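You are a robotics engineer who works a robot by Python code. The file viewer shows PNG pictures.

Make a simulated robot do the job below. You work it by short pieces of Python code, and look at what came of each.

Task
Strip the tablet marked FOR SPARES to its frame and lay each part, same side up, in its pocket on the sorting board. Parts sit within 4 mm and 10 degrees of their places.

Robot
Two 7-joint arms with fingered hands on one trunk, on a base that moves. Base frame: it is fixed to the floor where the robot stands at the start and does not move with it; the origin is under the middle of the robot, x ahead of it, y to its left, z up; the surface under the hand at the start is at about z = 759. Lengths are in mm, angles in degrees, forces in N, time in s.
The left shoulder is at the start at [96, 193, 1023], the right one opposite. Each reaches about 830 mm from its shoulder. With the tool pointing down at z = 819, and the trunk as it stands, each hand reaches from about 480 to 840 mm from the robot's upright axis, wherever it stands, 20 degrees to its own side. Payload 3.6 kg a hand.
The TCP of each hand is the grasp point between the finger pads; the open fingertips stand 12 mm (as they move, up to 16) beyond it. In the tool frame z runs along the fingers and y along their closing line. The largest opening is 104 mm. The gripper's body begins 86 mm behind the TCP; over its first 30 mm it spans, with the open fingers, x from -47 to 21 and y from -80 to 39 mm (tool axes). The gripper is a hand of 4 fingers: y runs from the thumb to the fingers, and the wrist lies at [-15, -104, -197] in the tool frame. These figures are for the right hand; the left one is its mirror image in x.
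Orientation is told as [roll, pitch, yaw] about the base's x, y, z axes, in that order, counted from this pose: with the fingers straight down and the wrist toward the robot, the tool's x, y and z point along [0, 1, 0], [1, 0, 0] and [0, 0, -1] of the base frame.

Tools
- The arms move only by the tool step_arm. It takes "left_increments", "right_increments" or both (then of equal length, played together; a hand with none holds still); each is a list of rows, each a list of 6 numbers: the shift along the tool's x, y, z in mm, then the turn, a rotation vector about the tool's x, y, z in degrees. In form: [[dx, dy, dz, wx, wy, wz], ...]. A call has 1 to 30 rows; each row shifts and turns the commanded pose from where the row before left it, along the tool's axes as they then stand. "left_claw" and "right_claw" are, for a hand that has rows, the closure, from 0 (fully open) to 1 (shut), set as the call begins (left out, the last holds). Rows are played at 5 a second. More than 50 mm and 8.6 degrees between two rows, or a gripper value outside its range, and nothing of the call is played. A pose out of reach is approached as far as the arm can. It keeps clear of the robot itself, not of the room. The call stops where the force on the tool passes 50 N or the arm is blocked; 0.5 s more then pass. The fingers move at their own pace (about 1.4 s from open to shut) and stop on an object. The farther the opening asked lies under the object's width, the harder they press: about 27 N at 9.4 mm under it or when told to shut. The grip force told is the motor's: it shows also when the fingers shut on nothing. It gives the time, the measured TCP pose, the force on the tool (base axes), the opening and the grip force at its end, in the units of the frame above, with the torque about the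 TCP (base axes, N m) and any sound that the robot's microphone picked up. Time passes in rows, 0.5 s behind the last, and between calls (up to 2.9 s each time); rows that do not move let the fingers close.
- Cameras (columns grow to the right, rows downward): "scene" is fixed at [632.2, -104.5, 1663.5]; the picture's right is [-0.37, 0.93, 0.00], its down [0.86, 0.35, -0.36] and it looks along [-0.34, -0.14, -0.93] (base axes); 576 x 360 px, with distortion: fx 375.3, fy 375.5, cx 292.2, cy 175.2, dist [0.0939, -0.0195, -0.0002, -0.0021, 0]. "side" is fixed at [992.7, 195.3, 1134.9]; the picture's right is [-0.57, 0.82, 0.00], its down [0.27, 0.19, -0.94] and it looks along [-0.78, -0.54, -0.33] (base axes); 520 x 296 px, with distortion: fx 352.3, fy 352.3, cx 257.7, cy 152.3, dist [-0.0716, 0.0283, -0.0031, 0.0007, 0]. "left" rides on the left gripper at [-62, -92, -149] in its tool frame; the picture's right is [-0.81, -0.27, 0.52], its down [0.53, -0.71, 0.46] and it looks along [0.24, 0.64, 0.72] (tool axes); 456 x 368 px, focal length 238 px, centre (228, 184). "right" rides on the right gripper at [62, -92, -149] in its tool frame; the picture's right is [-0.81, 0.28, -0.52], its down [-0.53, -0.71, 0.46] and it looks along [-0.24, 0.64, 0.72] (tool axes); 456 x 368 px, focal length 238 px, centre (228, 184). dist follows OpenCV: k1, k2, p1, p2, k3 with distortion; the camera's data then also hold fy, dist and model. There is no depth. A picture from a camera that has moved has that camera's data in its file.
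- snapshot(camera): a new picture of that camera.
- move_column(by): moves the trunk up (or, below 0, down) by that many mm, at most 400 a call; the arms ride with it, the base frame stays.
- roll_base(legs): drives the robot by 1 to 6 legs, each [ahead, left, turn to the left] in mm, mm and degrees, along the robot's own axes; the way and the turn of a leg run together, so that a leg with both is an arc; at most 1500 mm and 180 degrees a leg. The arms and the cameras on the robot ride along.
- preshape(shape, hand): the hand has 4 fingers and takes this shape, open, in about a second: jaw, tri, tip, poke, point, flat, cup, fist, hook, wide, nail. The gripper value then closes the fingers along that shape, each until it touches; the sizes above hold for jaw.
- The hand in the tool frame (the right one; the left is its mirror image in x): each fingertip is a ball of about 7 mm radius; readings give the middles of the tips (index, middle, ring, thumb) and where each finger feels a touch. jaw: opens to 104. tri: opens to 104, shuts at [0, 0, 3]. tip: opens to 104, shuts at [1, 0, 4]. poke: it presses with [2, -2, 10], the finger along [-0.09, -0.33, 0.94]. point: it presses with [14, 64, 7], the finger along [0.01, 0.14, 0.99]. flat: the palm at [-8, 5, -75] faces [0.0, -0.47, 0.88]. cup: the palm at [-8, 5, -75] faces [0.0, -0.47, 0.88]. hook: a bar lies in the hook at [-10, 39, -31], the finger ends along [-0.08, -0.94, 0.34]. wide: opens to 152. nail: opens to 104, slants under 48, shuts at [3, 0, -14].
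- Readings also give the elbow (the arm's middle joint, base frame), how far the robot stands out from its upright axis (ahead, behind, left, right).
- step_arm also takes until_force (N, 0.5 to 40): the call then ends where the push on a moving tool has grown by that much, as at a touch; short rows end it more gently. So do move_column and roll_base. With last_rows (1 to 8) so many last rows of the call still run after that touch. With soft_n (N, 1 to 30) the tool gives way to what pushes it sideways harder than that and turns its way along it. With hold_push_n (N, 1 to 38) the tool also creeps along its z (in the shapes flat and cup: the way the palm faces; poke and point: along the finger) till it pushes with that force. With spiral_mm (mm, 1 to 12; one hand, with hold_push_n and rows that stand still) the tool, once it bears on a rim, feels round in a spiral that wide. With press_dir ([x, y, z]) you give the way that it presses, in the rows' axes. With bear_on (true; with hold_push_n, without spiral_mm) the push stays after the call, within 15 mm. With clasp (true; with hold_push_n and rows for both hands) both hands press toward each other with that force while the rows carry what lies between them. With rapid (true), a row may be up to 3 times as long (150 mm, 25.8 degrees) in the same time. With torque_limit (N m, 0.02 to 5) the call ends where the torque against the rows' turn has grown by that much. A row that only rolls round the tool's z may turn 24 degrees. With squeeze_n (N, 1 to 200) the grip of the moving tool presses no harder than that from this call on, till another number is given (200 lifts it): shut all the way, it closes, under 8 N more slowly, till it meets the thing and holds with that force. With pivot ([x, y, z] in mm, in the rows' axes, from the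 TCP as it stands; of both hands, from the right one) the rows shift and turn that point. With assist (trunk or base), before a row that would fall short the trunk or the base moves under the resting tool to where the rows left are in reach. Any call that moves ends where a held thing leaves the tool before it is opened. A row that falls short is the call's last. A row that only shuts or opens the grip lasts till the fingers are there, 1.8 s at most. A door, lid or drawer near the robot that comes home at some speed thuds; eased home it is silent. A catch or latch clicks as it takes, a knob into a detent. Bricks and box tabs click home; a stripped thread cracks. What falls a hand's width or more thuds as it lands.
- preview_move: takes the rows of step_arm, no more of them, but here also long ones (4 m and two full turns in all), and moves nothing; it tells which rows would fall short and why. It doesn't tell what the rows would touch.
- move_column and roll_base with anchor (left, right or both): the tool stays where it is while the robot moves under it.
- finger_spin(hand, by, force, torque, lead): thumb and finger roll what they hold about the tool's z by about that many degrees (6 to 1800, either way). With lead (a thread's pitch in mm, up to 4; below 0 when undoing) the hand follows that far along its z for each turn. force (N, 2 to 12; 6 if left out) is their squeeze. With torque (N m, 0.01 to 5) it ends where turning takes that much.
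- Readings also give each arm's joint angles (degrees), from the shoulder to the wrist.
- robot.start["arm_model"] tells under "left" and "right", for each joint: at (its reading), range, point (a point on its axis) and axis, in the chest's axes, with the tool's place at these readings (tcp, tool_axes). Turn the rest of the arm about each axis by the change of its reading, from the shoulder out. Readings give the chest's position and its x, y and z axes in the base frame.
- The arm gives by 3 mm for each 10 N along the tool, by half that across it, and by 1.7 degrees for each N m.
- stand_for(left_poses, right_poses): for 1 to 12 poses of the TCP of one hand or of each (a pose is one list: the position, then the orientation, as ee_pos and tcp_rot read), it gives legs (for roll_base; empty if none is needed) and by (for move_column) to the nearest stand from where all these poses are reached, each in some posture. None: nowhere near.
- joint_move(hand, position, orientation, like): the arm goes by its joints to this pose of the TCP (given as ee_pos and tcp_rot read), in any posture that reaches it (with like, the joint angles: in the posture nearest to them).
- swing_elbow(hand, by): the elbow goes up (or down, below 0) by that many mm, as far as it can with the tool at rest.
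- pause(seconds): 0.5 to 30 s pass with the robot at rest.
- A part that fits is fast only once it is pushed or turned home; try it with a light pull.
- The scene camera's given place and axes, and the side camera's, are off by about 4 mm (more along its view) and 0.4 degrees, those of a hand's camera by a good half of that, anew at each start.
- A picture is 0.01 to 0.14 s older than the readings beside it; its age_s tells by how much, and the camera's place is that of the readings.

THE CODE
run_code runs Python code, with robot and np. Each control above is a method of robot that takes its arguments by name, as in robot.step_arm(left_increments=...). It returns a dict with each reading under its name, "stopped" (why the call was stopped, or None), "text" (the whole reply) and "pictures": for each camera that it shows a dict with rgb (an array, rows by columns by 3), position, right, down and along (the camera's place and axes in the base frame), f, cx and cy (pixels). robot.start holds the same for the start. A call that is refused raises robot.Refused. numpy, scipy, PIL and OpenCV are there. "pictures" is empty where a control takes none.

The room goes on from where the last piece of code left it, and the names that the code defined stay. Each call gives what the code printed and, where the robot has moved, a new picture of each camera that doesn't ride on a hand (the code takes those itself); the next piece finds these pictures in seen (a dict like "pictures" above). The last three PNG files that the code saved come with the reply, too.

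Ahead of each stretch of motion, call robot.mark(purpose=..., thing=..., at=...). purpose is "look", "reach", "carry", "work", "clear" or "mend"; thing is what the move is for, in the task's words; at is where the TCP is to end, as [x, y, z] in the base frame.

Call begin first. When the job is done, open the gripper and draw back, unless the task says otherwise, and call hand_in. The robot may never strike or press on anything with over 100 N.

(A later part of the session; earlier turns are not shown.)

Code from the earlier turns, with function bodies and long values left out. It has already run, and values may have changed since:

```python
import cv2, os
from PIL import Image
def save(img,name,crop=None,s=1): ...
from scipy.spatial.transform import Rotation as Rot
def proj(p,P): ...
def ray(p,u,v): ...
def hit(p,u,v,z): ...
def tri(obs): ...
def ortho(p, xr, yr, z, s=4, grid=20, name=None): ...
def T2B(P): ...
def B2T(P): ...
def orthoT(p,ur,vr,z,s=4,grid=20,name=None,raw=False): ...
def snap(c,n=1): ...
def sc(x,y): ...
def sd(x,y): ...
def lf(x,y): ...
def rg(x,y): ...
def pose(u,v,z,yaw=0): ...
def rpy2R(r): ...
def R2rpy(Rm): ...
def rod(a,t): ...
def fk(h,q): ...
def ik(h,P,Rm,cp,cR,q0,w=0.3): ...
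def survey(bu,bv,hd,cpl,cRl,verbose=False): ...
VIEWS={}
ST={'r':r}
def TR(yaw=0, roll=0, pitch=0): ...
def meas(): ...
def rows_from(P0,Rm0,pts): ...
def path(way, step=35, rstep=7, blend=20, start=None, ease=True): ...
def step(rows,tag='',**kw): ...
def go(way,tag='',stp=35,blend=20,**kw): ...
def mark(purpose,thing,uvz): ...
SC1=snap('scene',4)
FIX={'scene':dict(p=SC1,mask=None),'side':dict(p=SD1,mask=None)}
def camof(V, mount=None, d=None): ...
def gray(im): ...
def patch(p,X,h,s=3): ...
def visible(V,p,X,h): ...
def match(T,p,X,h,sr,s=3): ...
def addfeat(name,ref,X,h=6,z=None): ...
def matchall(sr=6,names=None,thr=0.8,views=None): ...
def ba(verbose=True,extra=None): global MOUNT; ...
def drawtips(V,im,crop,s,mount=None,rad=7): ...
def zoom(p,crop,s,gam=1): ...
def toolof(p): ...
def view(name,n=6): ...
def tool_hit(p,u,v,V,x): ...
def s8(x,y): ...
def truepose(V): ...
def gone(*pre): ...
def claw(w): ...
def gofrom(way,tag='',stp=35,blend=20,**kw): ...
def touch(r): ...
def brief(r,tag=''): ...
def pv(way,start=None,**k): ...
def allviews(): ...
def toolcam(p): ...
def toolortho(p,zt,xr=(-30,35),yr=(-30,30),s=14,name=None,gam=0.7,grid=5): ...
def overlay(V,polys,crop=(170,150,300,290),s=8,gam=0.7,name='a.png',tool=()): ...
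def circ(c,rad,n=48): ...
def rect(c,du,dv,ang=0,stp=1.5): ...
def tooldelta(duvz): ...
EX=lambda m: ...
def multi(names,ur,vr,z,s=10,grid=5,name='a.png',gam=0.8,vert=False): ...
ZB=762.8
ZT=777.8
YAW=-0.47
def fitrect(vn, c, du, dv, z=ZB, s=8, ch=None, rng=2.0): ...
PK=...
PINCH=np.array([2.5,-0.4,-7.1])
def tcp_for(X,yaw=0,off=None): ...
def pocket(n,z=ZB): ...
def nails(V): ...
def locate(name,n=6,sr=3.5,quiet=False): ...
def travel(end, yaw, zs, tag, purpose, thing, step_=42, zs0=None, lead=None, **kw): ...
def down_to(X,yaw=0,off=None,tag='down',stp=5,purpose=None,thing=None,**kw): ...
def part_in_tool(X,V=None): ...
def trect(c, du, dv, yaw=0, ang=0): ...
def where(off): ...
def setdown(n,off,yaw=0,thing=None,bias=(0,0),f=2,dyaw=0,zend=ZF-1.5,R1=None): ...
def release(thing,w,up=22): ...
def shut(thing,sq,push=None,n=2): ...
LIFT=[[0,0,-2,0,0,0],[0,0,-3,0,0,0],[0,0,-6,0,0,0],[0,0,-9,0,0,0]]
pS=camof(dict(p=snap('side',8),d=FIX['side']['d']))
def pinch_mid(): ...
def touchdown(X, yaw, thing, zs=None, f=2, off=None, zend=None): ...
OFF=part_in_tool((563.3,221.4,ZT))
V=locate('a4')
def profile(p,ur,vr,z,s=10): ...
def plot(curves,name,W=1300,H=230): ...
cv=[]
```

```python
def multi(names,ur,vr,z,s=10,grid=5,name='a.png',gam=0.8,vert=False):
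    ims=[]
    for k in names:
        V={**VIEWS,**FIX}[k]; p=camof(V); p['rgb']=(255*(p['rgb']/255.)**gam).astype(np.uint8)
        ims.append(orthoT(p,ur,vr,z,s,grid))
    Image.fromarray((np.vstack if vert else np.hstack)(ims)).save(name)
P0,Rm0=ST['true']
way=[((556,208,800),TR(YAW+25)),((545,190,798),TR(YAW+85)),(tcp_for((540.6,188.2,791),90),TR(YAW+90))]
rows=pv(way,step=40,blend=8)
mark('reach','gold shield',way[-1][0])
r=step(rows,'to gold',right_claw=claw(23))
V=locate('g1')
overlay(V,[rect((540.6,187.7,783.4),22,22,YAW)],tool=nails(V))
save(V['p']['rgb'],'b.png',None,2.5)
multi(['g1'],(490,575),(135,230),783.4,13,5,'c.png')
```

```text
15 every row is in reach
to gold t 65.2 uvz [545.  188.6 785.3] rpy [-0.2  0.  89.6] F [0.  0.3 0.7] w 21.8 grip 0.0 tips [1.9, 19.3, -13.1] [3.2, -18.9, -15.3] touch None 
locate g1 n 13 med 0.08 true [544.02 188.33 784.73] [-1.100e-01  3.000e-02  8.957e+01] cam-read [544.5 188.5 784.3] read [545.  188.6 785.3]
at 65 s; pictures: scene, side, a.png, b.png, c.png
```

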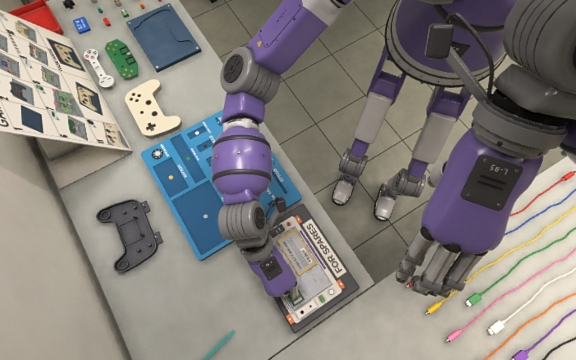

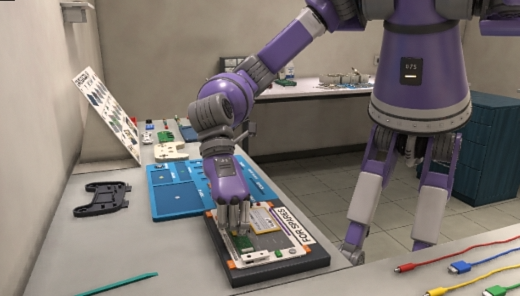

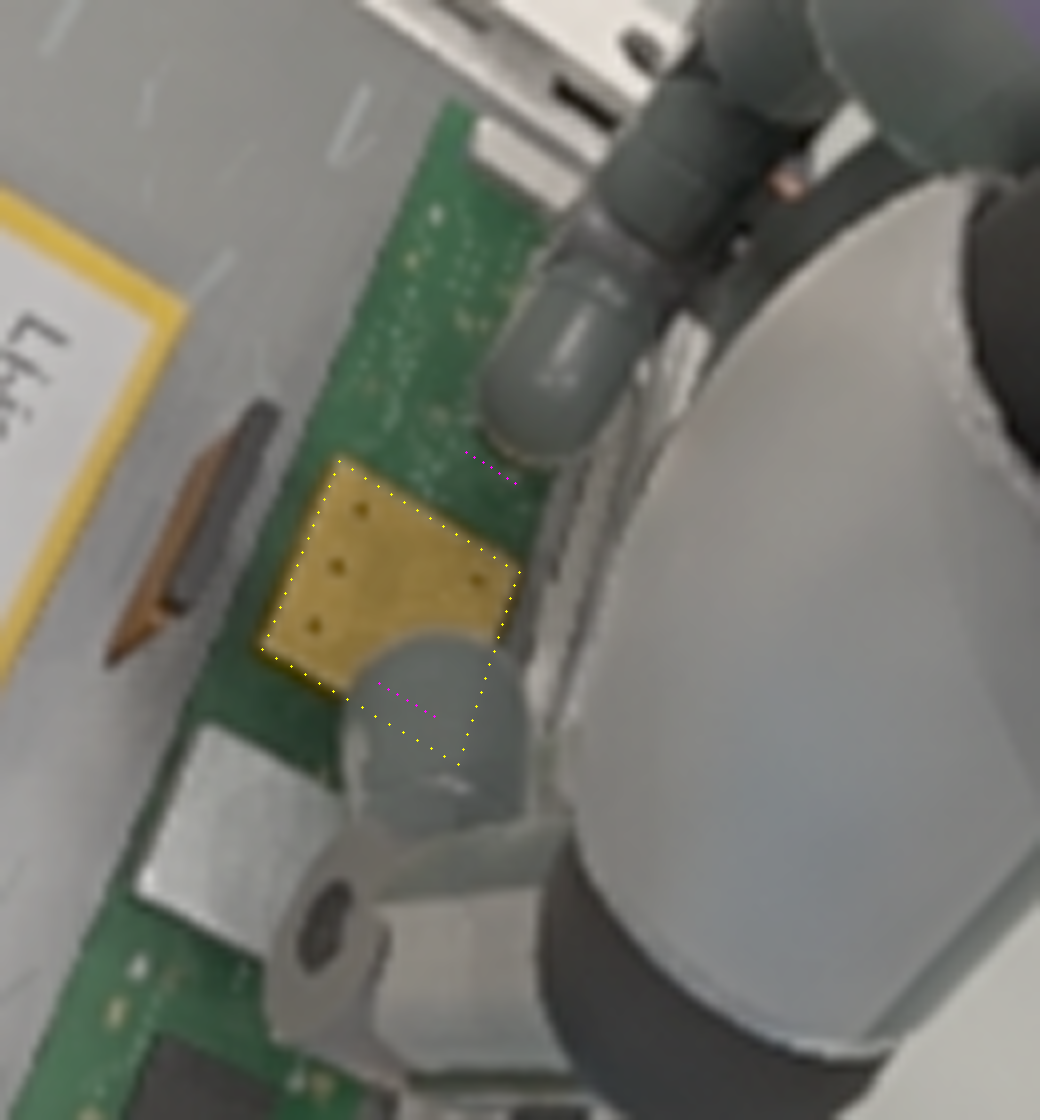

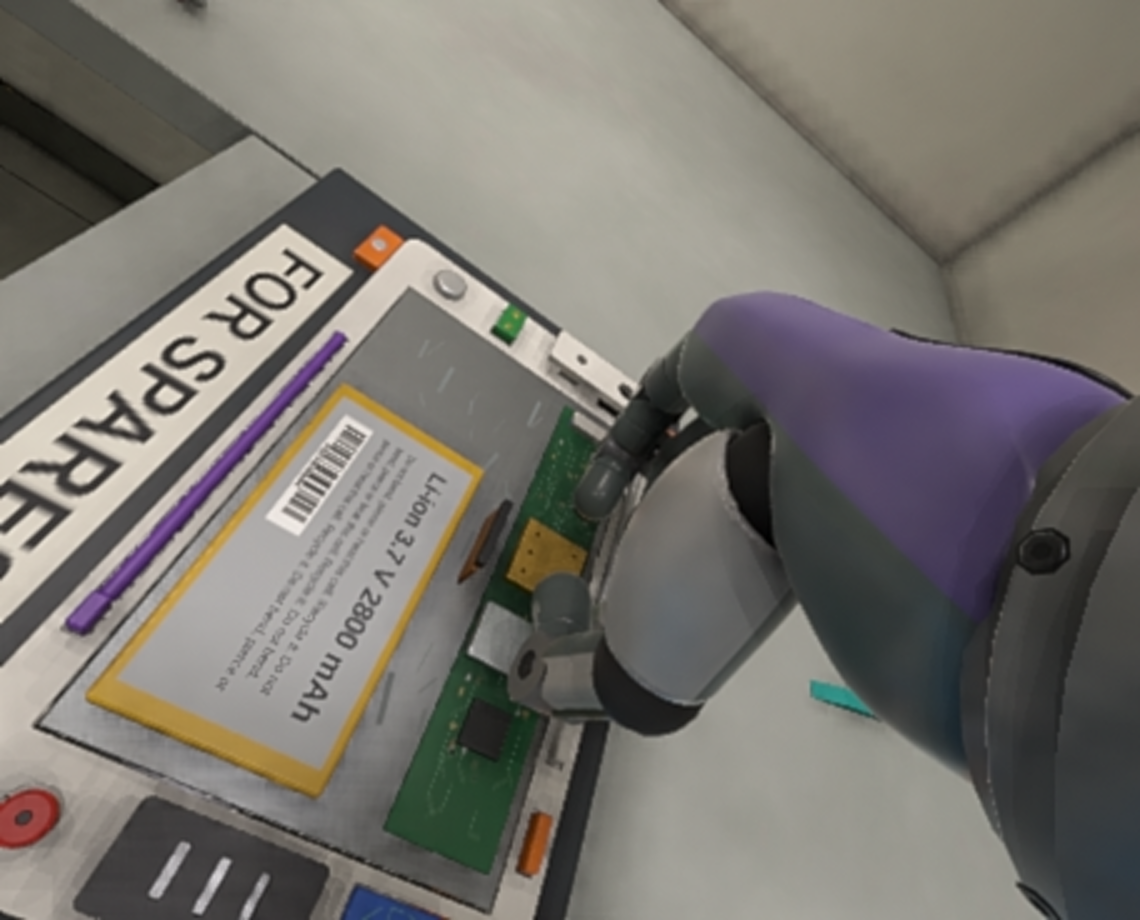

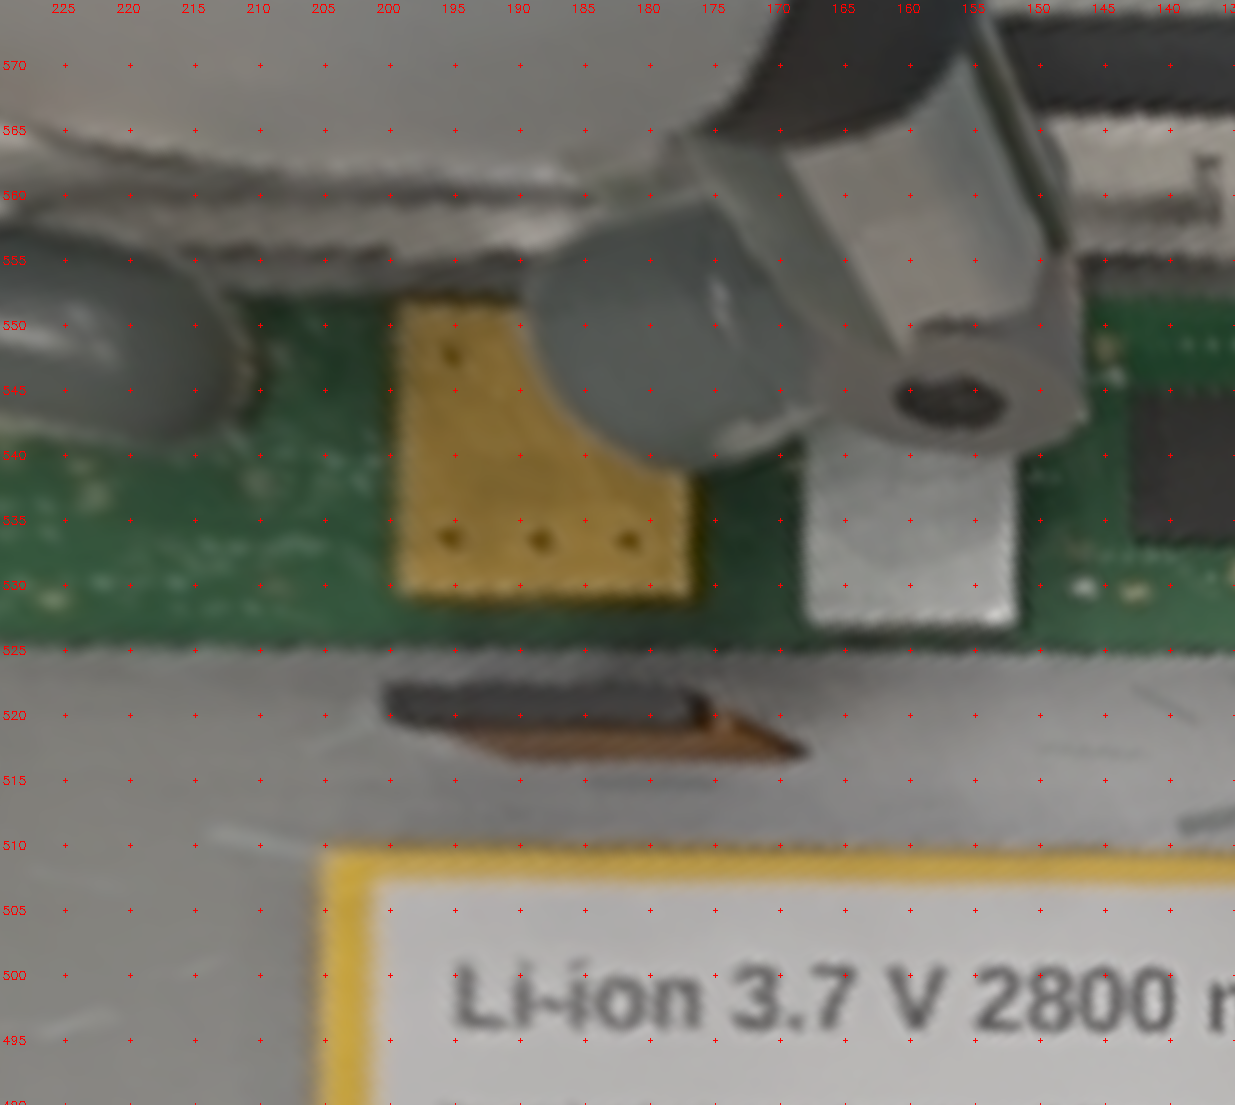

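```python
def HR(yaw=0,tilt=0): return TR(YAW+yaw)@Rot.from_euler('x',-tilt,degrees=True).as_matrix()
def asR(y): return y if isinstance(y,np.ndarray) else HR(y)
def tcp_for(X,yaw=0,off=None):
    off=PINCH if off is None else np.asarray(off,float)
    return np.asarray(X,float)-B2T(asR(yaw)@off)
def touchdown(X,yaw,thing,f=2,off=None,zend=None,**kw):
    off=pinch_mid() if off is None else np.asarray(off,float); R1=asR(yaw); P0,Rm0=ST['true']
    z0=B2T(P0+Rm0@off)[2]; zend=X[2]-2.5 if zend is None else zend
    zs=[z0-1.5]
    while zs[-1]>zend+0.01: zs.append(max(zend,zs[-1]-(3 if zs[-1]>X[2]+5.5 else 1.2)))
    pts=[(T2B([X[0],X[1],z])-R1@off,R1) for z in zs]
    mark('reach',thing,B2T(T2B(X)-R1@off))
    return step(rows_from(P0,Rm0,pts),'touch',until_force=f,**kw)
def travel(end,yaw,zs,tag,purpose,thing,step_=42,zs0=None,lead=None,**kw):
    P0,Rm0=ST['true']; e=np.asarray(end,float); R1=asR(yaw); z0=zs if zs0 is None else zs0
    rows=list(lead or []); st=(P0.copy(),Rm0.copy())
    for w in rows: st=(st[0]+st[1]@np.array(w[:3],float),st[1])
    a=B2T(st[0]); d=e[:2]-a[:2]; Ld=np.linalg.norm(d); k=min(18,Ld/4)/max(Ld,1e-6)
    way=[((*(a[:2]+d*k*0.3),max(z0,a[2])),Rm0),((*(e[:2]-d*k),max(zs,e[2])),R1),(e,R1)]
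    rows=rows+path(way,step=step_,rstep=8,start=st,blend=15)
    t=robot.preview_move(right_increments=rows)['text'].split('\nright fingertips')[0]
    if 'every row is in reach' not in t: print('PREVIEW',t); ST['rows']=rows; raise RuntimeError('not in reach')
    mark(purpose,thing,e); return step(rows,tag,**kw)
def tpts(pl,V=None):
    P,Rm=truepose(V or ST['V']); return (T2B(pl)-P)@Rm
RG=HR(90,3)
r=touchdown((540.5,188.8,780.3),RG,'gold shield',zend=779.8)
V=locate('g2'); V['skip']=True; print(where(pinch_mid()))
if touch(r): print([where(t) for t in touch(r) if t])
overlay(V,[rect((540.5,188,783.4),22,22,YAW)],tool=nails(V))
```

```text
touch t 66.7 uvz [543.4 189.7 776.6] rpy [ 0.3 -2.9 89.5] F [ 1.3 -0.2  0.4] w 22.0 grip 0.1 tips [1.9, 19.3, -13.1] [3.2, -18.9, -15.3] touch [None, None, None, [-0.3, -20.2, -7.2]] STOP stopped in row 5 (right hand): the force on the tool changed by as much as was asked; the commanded pose now l
locate g2 n 13 med 0.09 true [542.4  188.46 777.06] [ 0.17 -2.9  89.52] cam-read [542.7 188.6 777.7] read [543.4 189.7 776.6]
[539.87 188.33 784.06]
[array([542.55, 167.92, 783.23])]
at 67 s; pictures: scene, side, a.png
```

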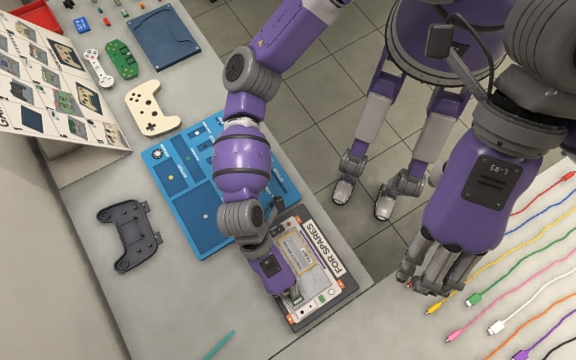

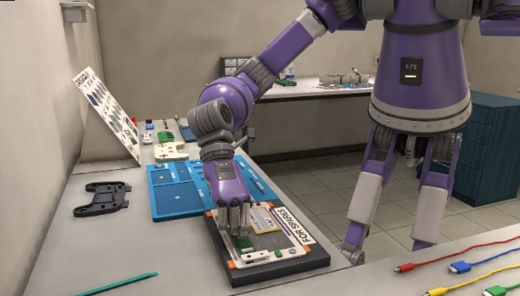

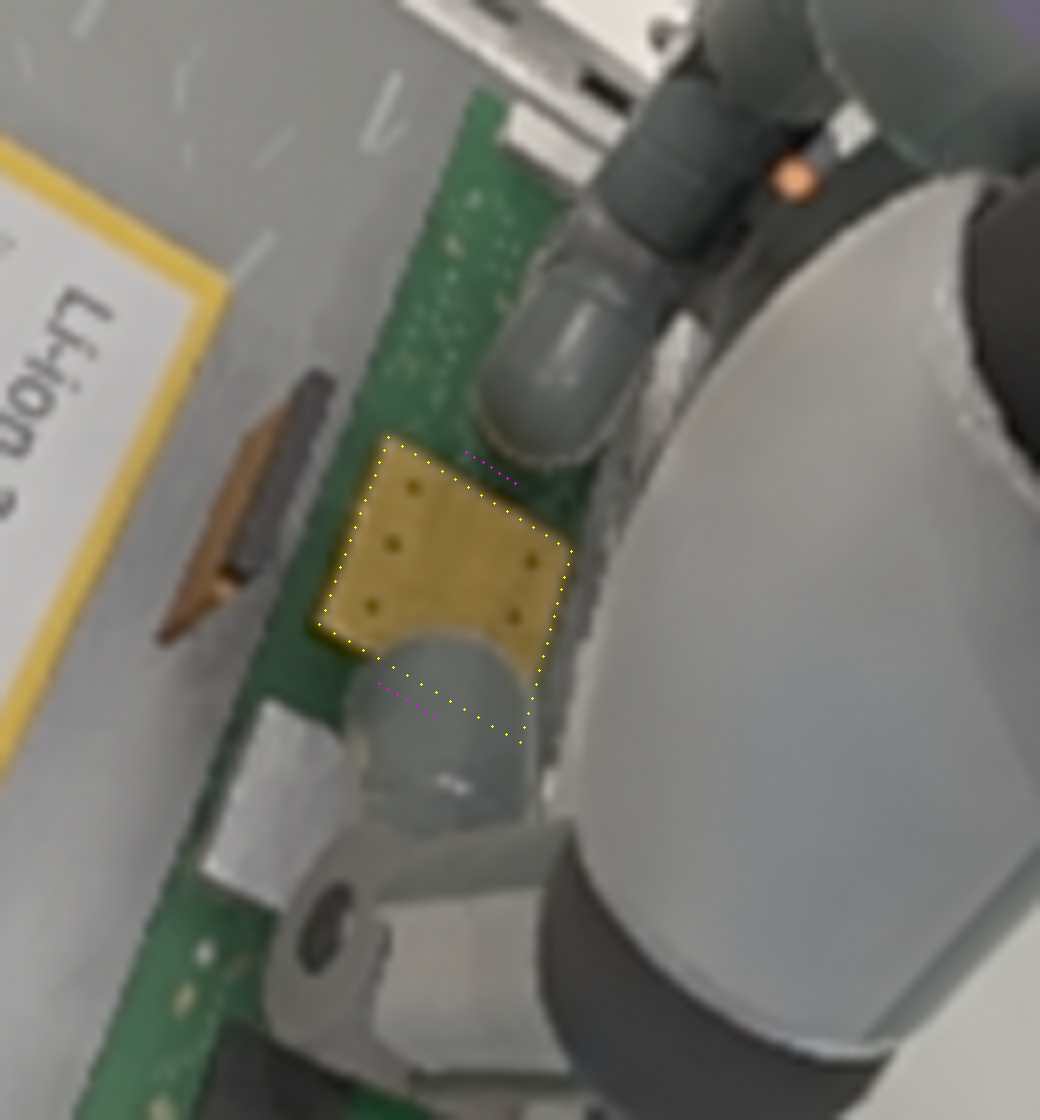

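```python
def HR(yaw=0,tilt=0,lean=0): return TR(YAW+yaw)@Rot.from_euler('y',-lean,degrees=True).as_matrix()@Rot.from_euler('x',-tilt,degrees=True).as_matrix()
RG=HR(-5,4,8)
print('upper hand offset',B2T(RG@[0,0,-100]))
P0,Rm0=ST['true']; a=B2T(P0)
e=tcp_for((540.3,197.9,797.5),RG,[2.3,0,-7.2])
way=[((a[0],a[1],795),Rm0),((541,193,796),HR(10,4,6)),(e,RG)]
rows=pv(way,step=40,rstep=8,blend=6)
mark('mend','gold shield',e)
r=step(rows,'to gold',right_claw=claw(24))
V=locate('g3')
TAB=[rect((518.2,182,794.5),3.3,22,YAW),rect((518.2,182,ZT),1,22,YAW)]
overlay(V,[rect((540.5,188,783.4),22,22,YAW)]+TAB,tool=nails(V),crop=(170,150,320,300),s=7)
t=np.array(r['right_fingertips']); print('thumb',where(t[3]),'index',where(t[0]))
save(snap('side',4)['rgb'],'c.png',(195,190,295,270),12)
```

```text
upper hand offset [-5.62045234 14.48513707 98.78558255]
15 every row is in reach
to gold t 70.0 uvz [540.6 195.7 790.9] rpy [-8.2 -3.6 -4.9] F [0.1 0.2 0.1] w 23.1 grip 0.1 tips [1.9, 19.3, -13.1] [2.7, -20.1, -15.6] touch None 
locate g3 n 14 med 0.15 true [539.68 195.41 790.88] [-8.07 -3.51 -4.88] cam-read [538.4 194.9 791.2] read [540.6 195.7 790.9]
thumb [519.19 202.04 804.69] index [558.42 197.54 804.74]
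at 70 s; pictures: scene, side, a.png, c.png
```

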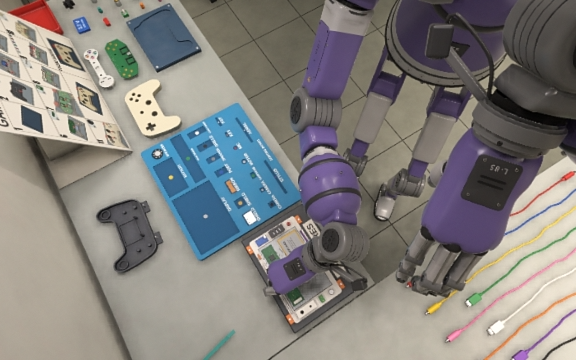

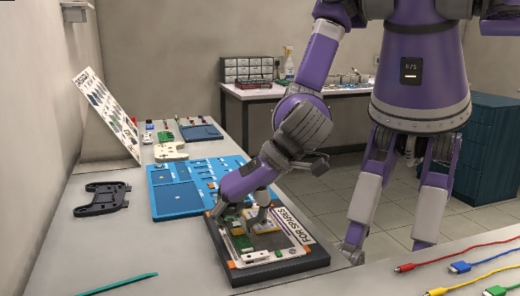

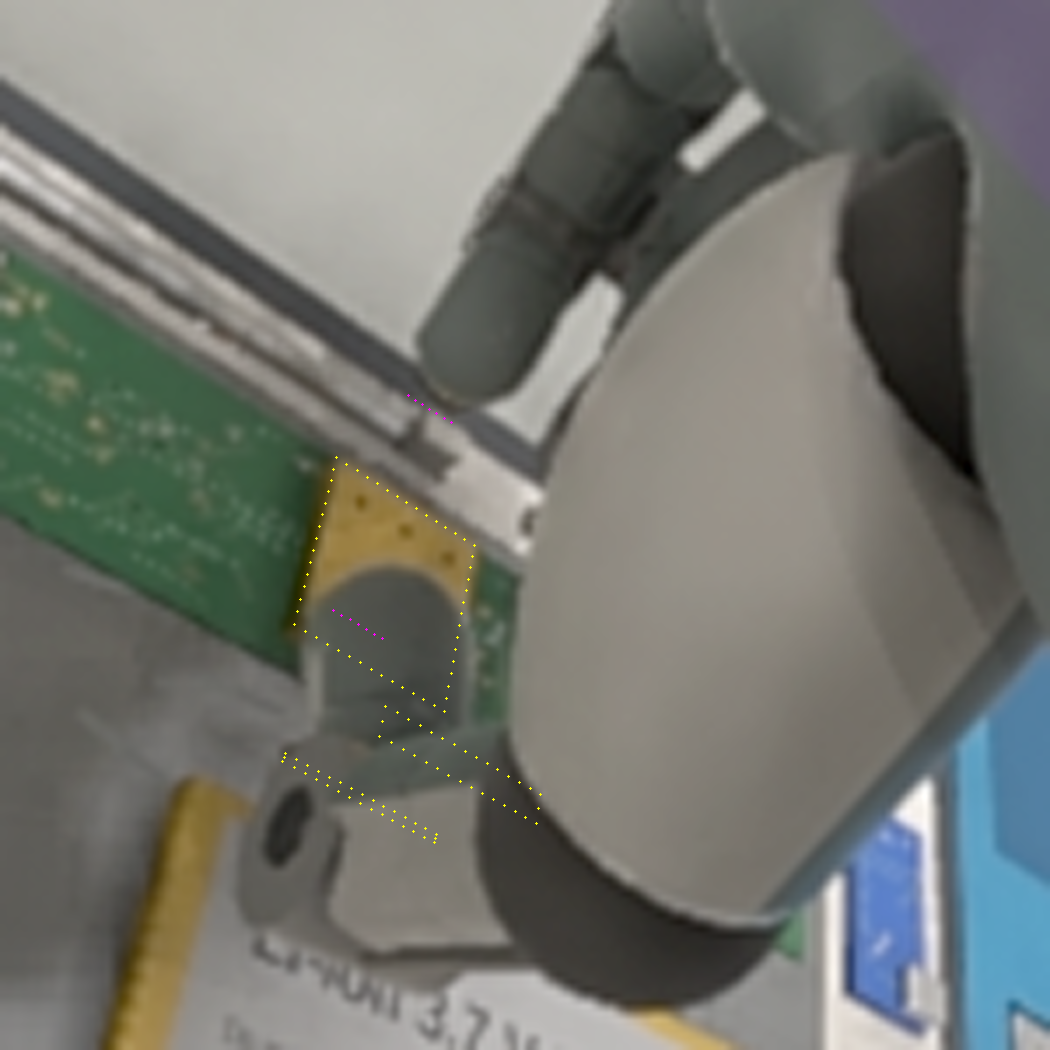

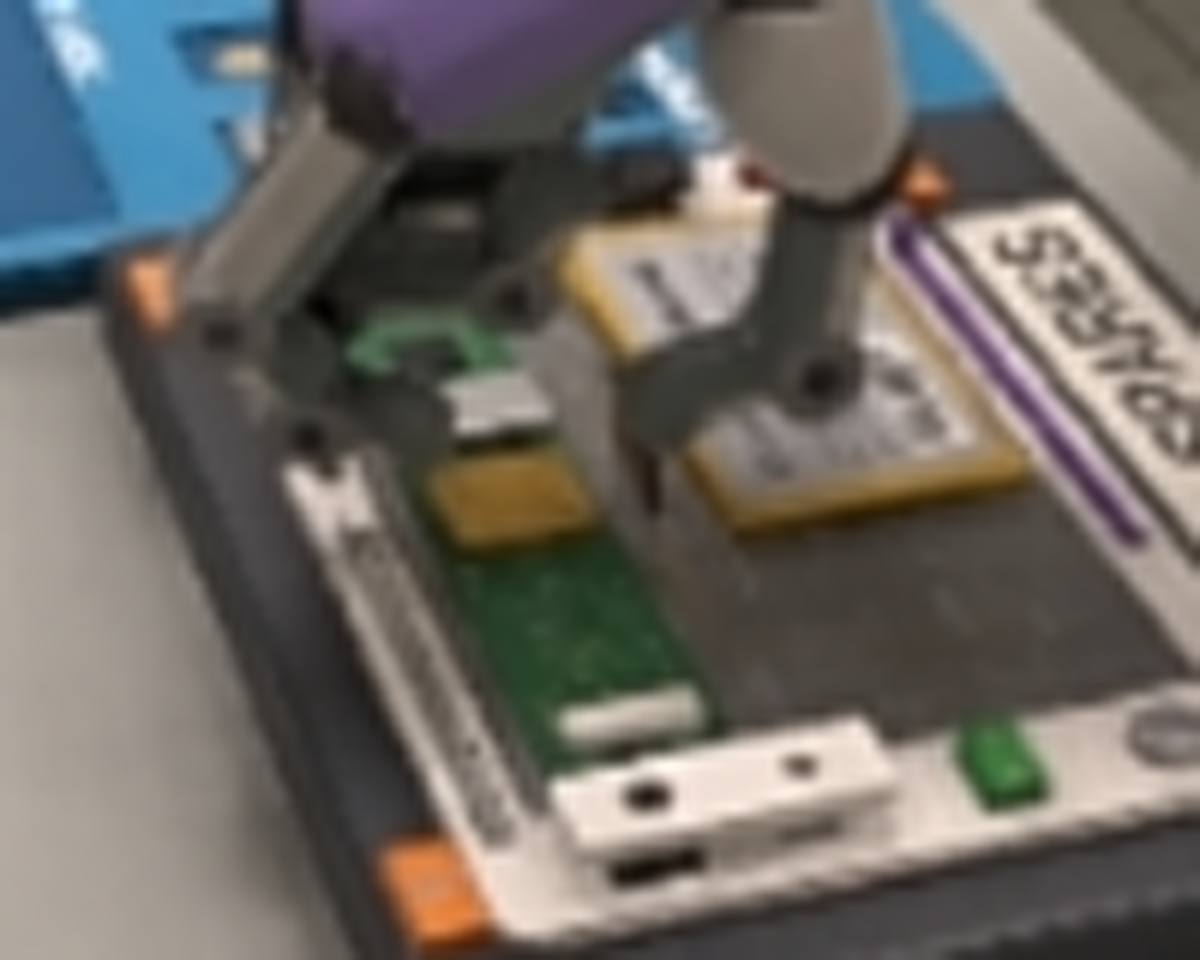

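```python
r=touchdown((540.1,197.3,780.3),RG,'gold shield',zend=780.2,off=[2.3,-0.4,-7.1])
V=locate('g4'); V['skip']=True; print(where([2.3,-0.4,-7.1]))
if touch(r): print([where(t) for t in touch(r) if t])
t=np.array(r['right_fingertips']); print('thumb',where(t[3]),'index',where(t[0]))
overlay(V,[rect((540.5,188,783.4),22,22,YAW)]+TAB,tool=nails(V),crop=(170,150,320,300),s=7)
```

```text
touch t 71.6 uvz [542.1 194.3 780.5] rpy [-8.  -4.3 -4.9] F [-0.3  1.   0.8] w 23.2 grip 0.0 tips [1.9, 19.3, -13.1] [2.6, -20.0, -15.6] touch [None, None, None, [-3.4, -22.2, -10.2]] STOP stopped in row 6 (right hand): the force on the tool changed by as much as was asked; the commanded pose now l
locate g4 n 13 med 0.15 true [541.87 193.87 780.58] [-7.97 -4.15 -4.9 ] cam-read [541.3 193.8 780.1] read [542.1 194.3 780.5]
[541.26 197.19 787.25]
[array([518.88, 193.88, 789.52])]
thumb [521.31 200.38 794.18] index [560.44 195.99 794.66]
at 72 s; pictures: scene, side, a.png
```

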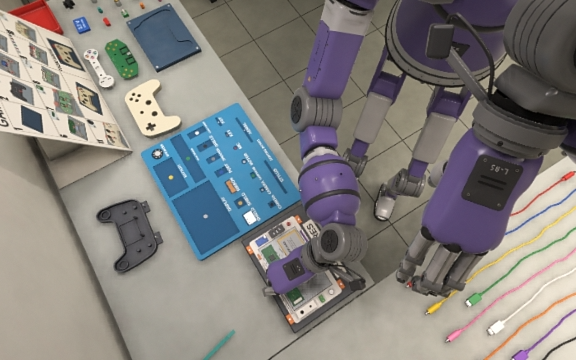

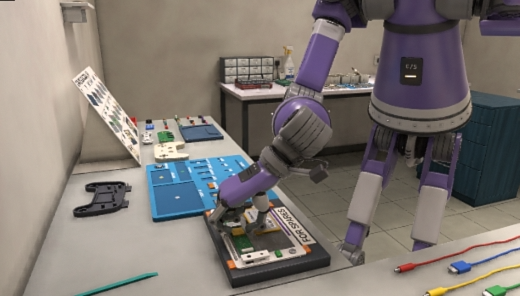

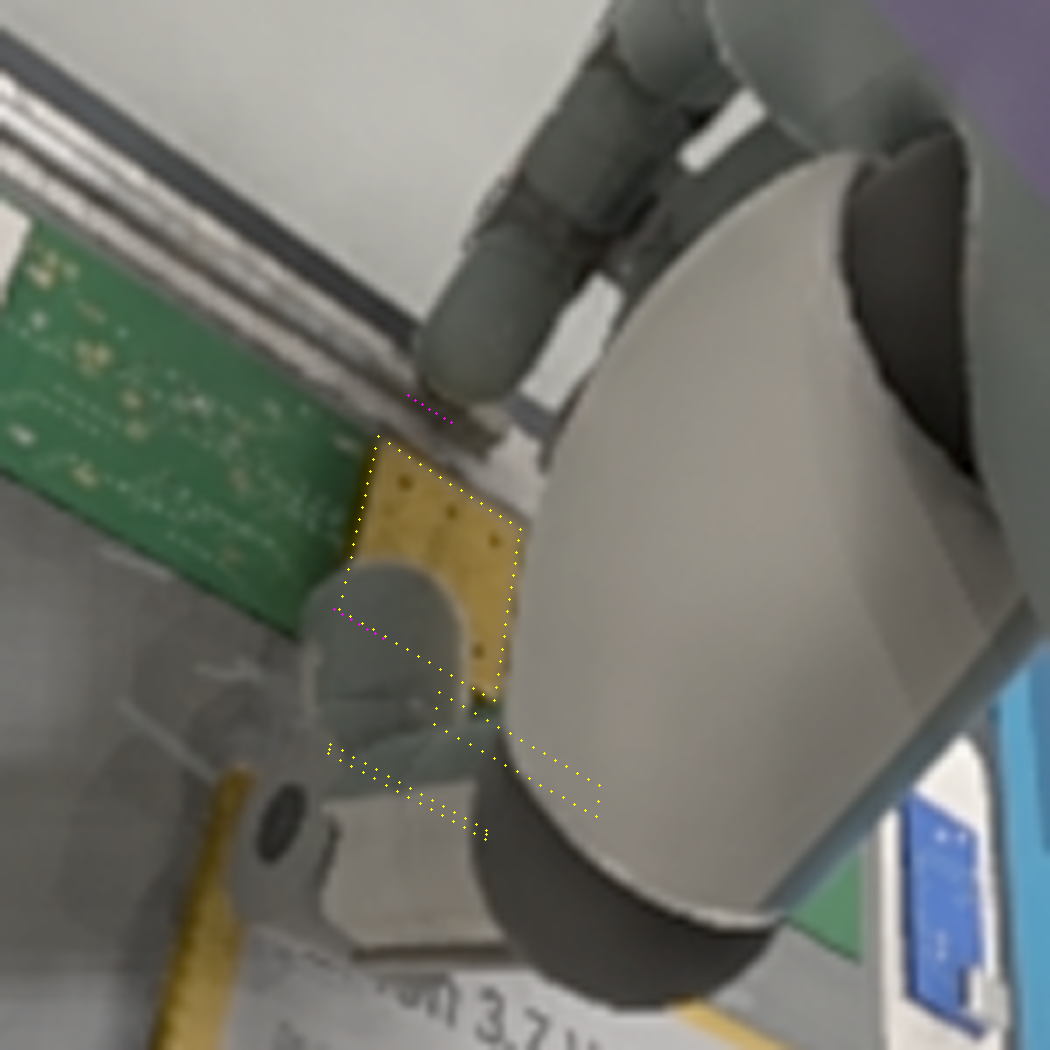

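```python
r=touchdown((540.2,199.2,780.3),RG,'gold shield',zend=780.2,off=[2.3,-0.4,-7.1])
V=locate('g5'); V['skip']=True; print(where([2.3,-0.4,-7.1]))
if touch(r): print([where(t) for t in touch(r) if t])
t=np.array(r['right_fingertips']); print('thumb',where(t[3]),'index',where(t[0]))
overlay(V,[rect((540.5,188,783.4),22,22,YAW)]+TAB,tool=nails(V),crop=(170,150,320,300),s=7)
```

```text
touch t 73.1 uvz [541.  195.9 776.2] rpy [-7.9 -4.3 -4.8] F [-0.6 -0.8  1.5] w 23.2 grip 0.0 tips [1.9, 19.3, -13.1] [2.0, -20.2, -15.0] touch [None, None, None, [1.4, -30.2, -9.8]] 
locate g5 n 13 med 0.11 true [541.13 195.38 775.13] [-7.96 -4.15 -4.9 ] cam-read [540.2 195.3 776.6] read [541.  195.9 776.2]
[540.53 198.7  781.8 ]
[array([510.67, 200.74, 782.44])]
thumb [520.36 201.23 788.21] index [559.71 197.5  789.21]
at 73 s; pictures: scene, side, a.png
```

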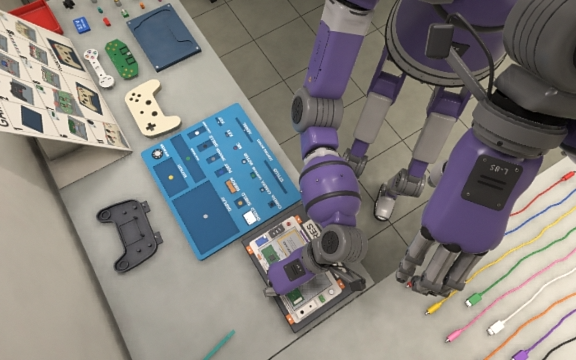

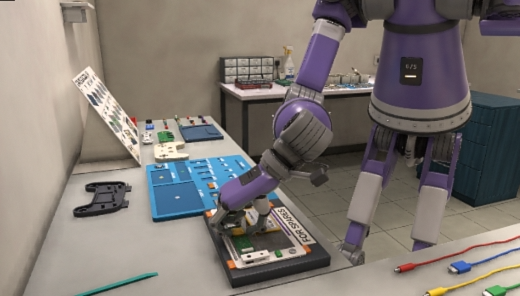

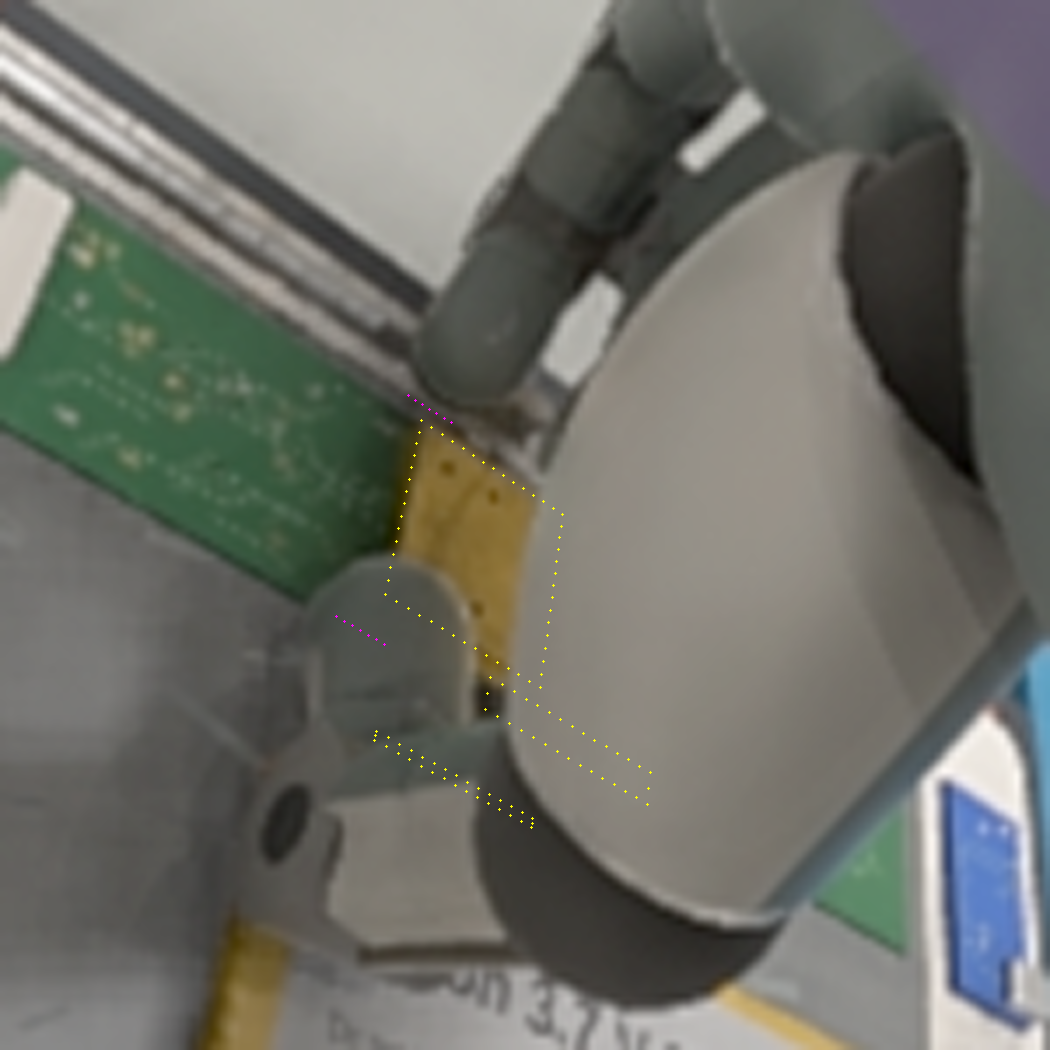

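```python
r=step([[0,0,0,1.2,0,0],[0,0,0,1.1,0,0]],'rock',pivot=[1.4,-30.2,-9.8],until_force=3)
V=locate('g6'); V['skip']=True
t=np.array(r['right_fingertips']); print('thumb',where(t[3]),'index',where(t[0]))
r=shut('gold shield',12,n=4)
V=locate('g7'); V['skip']=True
if touch(r): print([where(t) for t in touch(r) if t])
overlay(V,[rect((540.5,188,783.4),22,22,YAW)],tool=nails(V),crop=(170,150,320,300),s=7)
```

```text
rock t 74.0 uvz [540.  195.3 773.1] rpy [-8.  -1.4 -5.3] F [ 0.9 -0.2  2.1] w 23.1 grip 0.1 tips [1.9, 19.3, -13.1] [2.0, -20.2, -15.0] touch [None, None, None, [2.2, -29.5, -9.7]] 
locate g6 n 14 med 0.15 true [540.35 195.26 773.72] [-8.   -1.41 -5.28] cam-read [541.  196.  773.7] read [540.  195.3 773.1]
thumb [520.26 201.21 787.79] index [559.6  197.21 786.9 ]
shut t 75.9 uvz [540.2 194.9 773.1] rpy [-8.1 -1.7 -5.3] F [ 0.6 -1.4  3.1] w 16.4 grip 12.1 tips [4.3, 16.5, -13.1] [2.5, -17.8, -14.8] touch [[0.1, 11.3, -7.5], None, None, [-0.2, -12.4, -7.5]] 
    {'left_mean force': [-0.03, 0.04, -0.09], 'right_mean force': [0.18, -0.6, 2.25]}
locate g7 n 13 med 0.14 true [540.63 194.9  773.73] [-8.04 -1.65 -5.32] cam-read [540.5 196.3 773.8] read [540.2 194.9 773.1]
[array([551.77, 195.02, 781.46]), array([528.15, 196.92, 780.82])]
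at 76 s; pictures: scene, side, a.png
```

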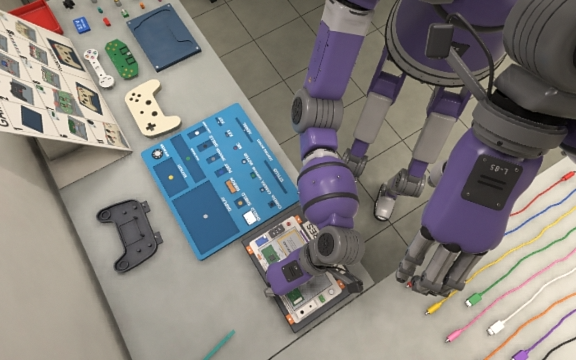

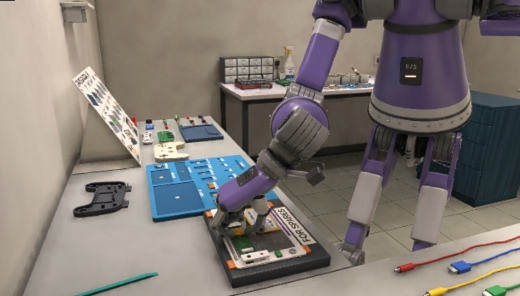

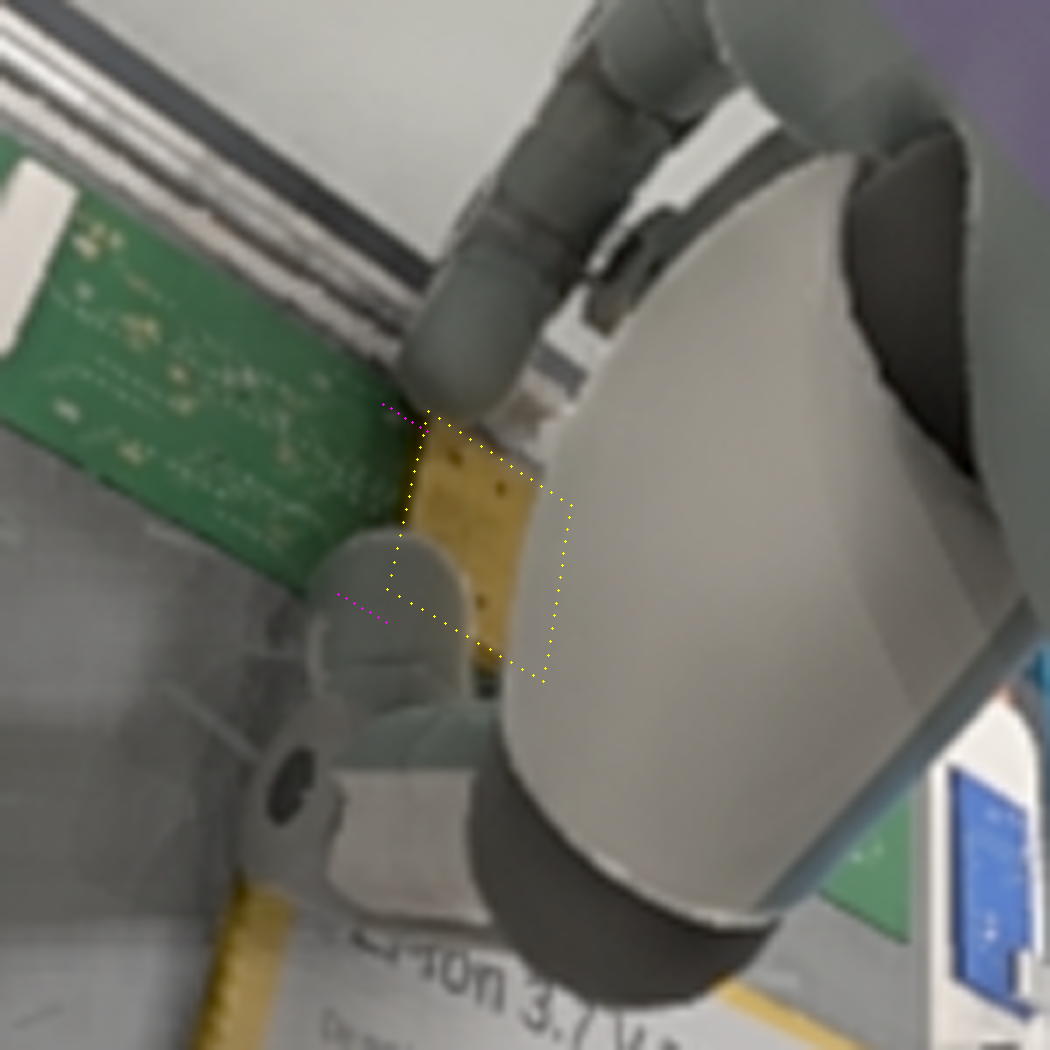

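```python
OFF=part_in_tool((540.5,188,779.5)); print(OFF); Rg=ST['true'][1]; TOP=tpts(rect((540.5,188,783.4),22,22,YAW))
gone('gold')
mark('carry','gold shield',B2T(ST['true'][0])+[0,3,20])
r=step([tooldelta(d) for d in [(0,0,2),(0,0.5,3),(0,1.2,6),(0,1.3,9)]],'lift')
V=locate('g8')
overlay(V,[],tool=[TOP],crop=(170,150,320,300),s=7)
save(snap('side',4)['rgb'],'c.png',(195,190,295,270),12)
```

```text
[-7.62448035  0.67830821 -4.73376989]
lift t 77.1 uvz [540.8 198.8 794.8] rpy [-8.1 -1.7 -5.2] F [ 0.8 -0.4  0.2] w 15.7 grip 12.0 tips [4.1, 15.1, -13.4] [2.5, -17.8, -14.8] touch [[0.3, 10.8, -7.9], None, None, [0.2, -11.7, -8.4]] 
    {'heard': 'pop'}
locate g8 n 16 med 0.15 true [540.4  198.29 793.01] [-8.05 -1.64 -5.25] cam-read [538.5 198.  793.6] read [540.8 198.8 794.8]
at 77 s; pictures: scene, side, a.png, c.png
```

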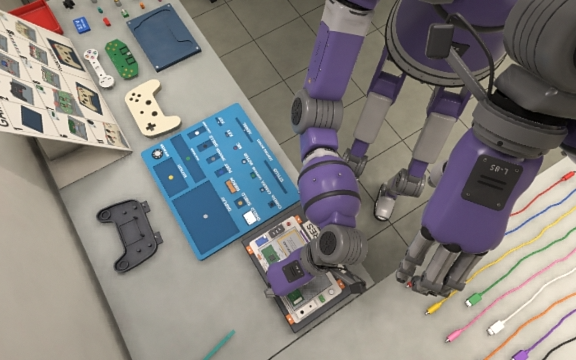

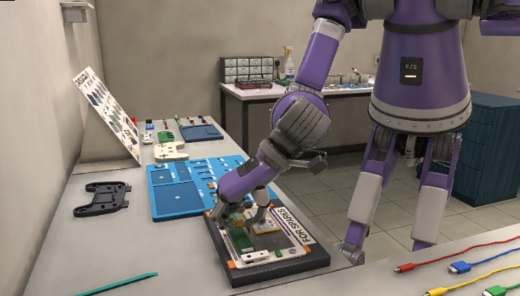

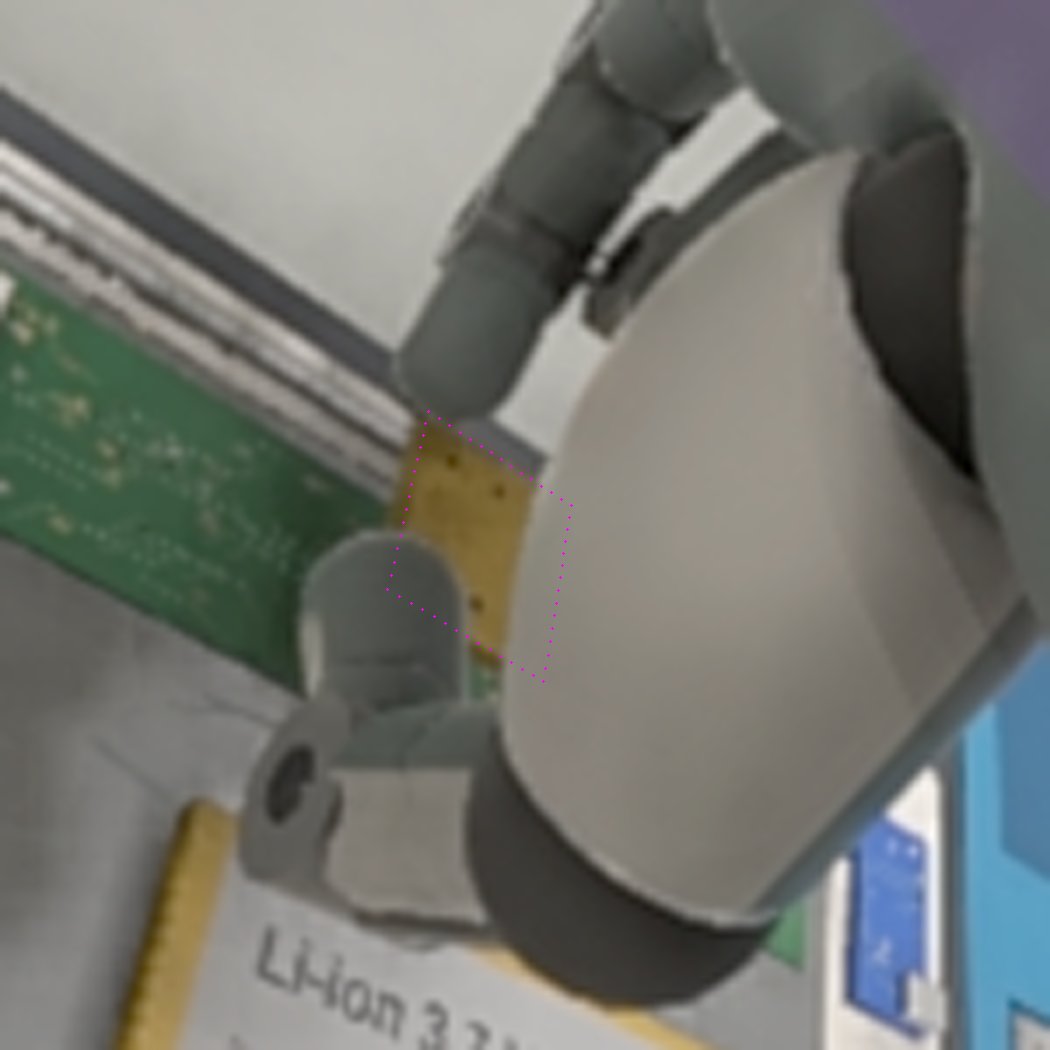

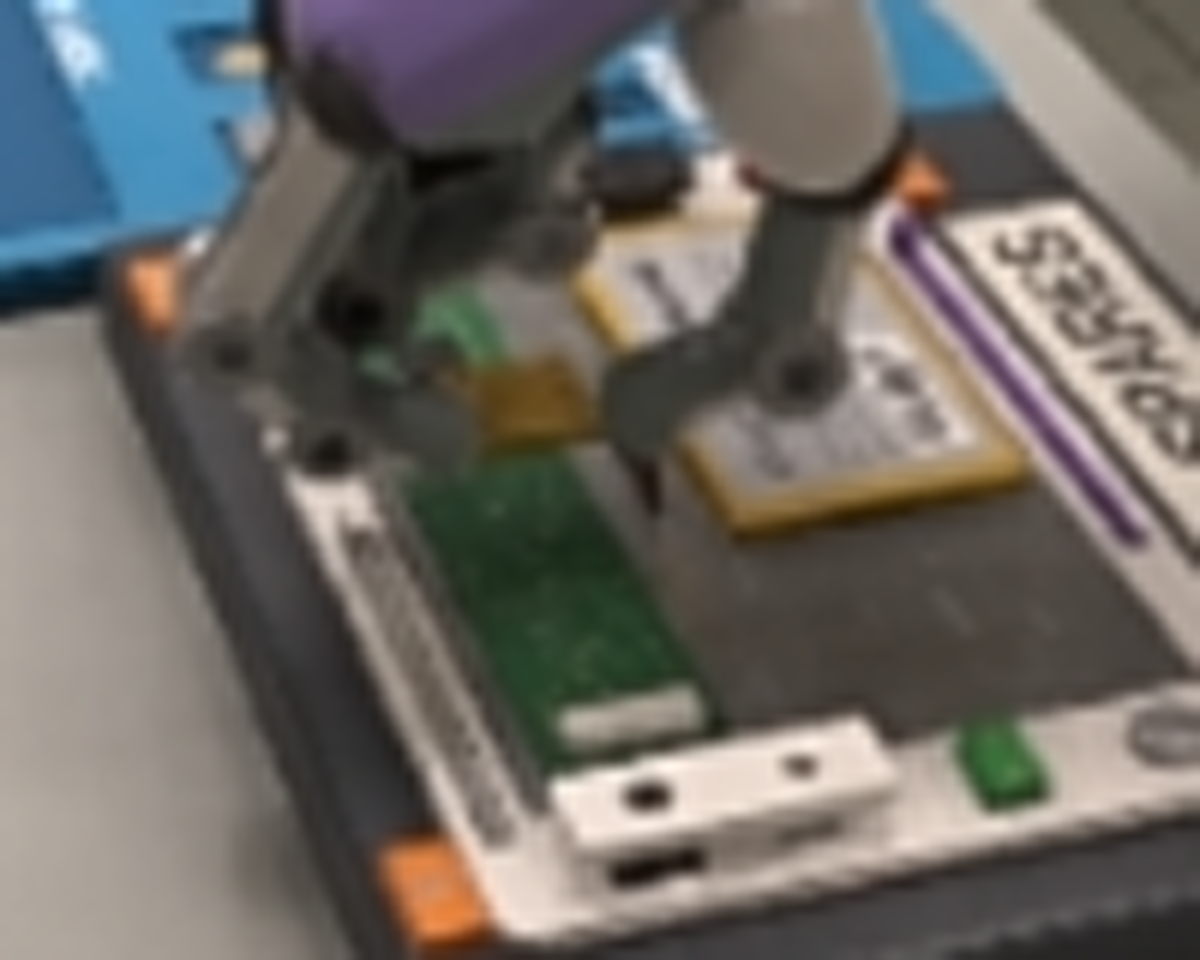

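```python
sh=Rg.T@np.array([0,0,-0.6]); OFF=OFF+sh; TOP=TOP+sh
u,v=PK['gold'][:2]
r=travel(tcp_for((u,v,ZB+4.5),Rg,OFF),Rg,800,'carry','carry','gold shield',zs0=802)
V=locate('g9')
overlay(V,[pocket('gold')],tool=[TOP],crop=(170,150,320,300),s=7); print(where(OFF),PK['gold'])
```

```text
carry t 79.1 uvz [534.2 -14.8 762.8] rpy [-8.  -1.7 -5.2] F [-0.2  0.4 -0.1] w 15.6 grip 11.7 tips [4.1, 15.1, -13.4] [2.5, -17.8, -14.8] touch [[0.1, 9.6, -8.1], None, None, [0.2, -12.2, -7.6]] 
locate g9 n 19 med 0.1 true [533.58 -15.06 762.53] [-8.02 -1.65 -5.26] cam-read [532.2 -15.6 761.8] read [534.2 -14.8 762.8]
[533.46 -21.97 767.7 ] (534.2, -23.0, 24.6, 24.6)
at 79 s; pictures: scene, side, a.png
```

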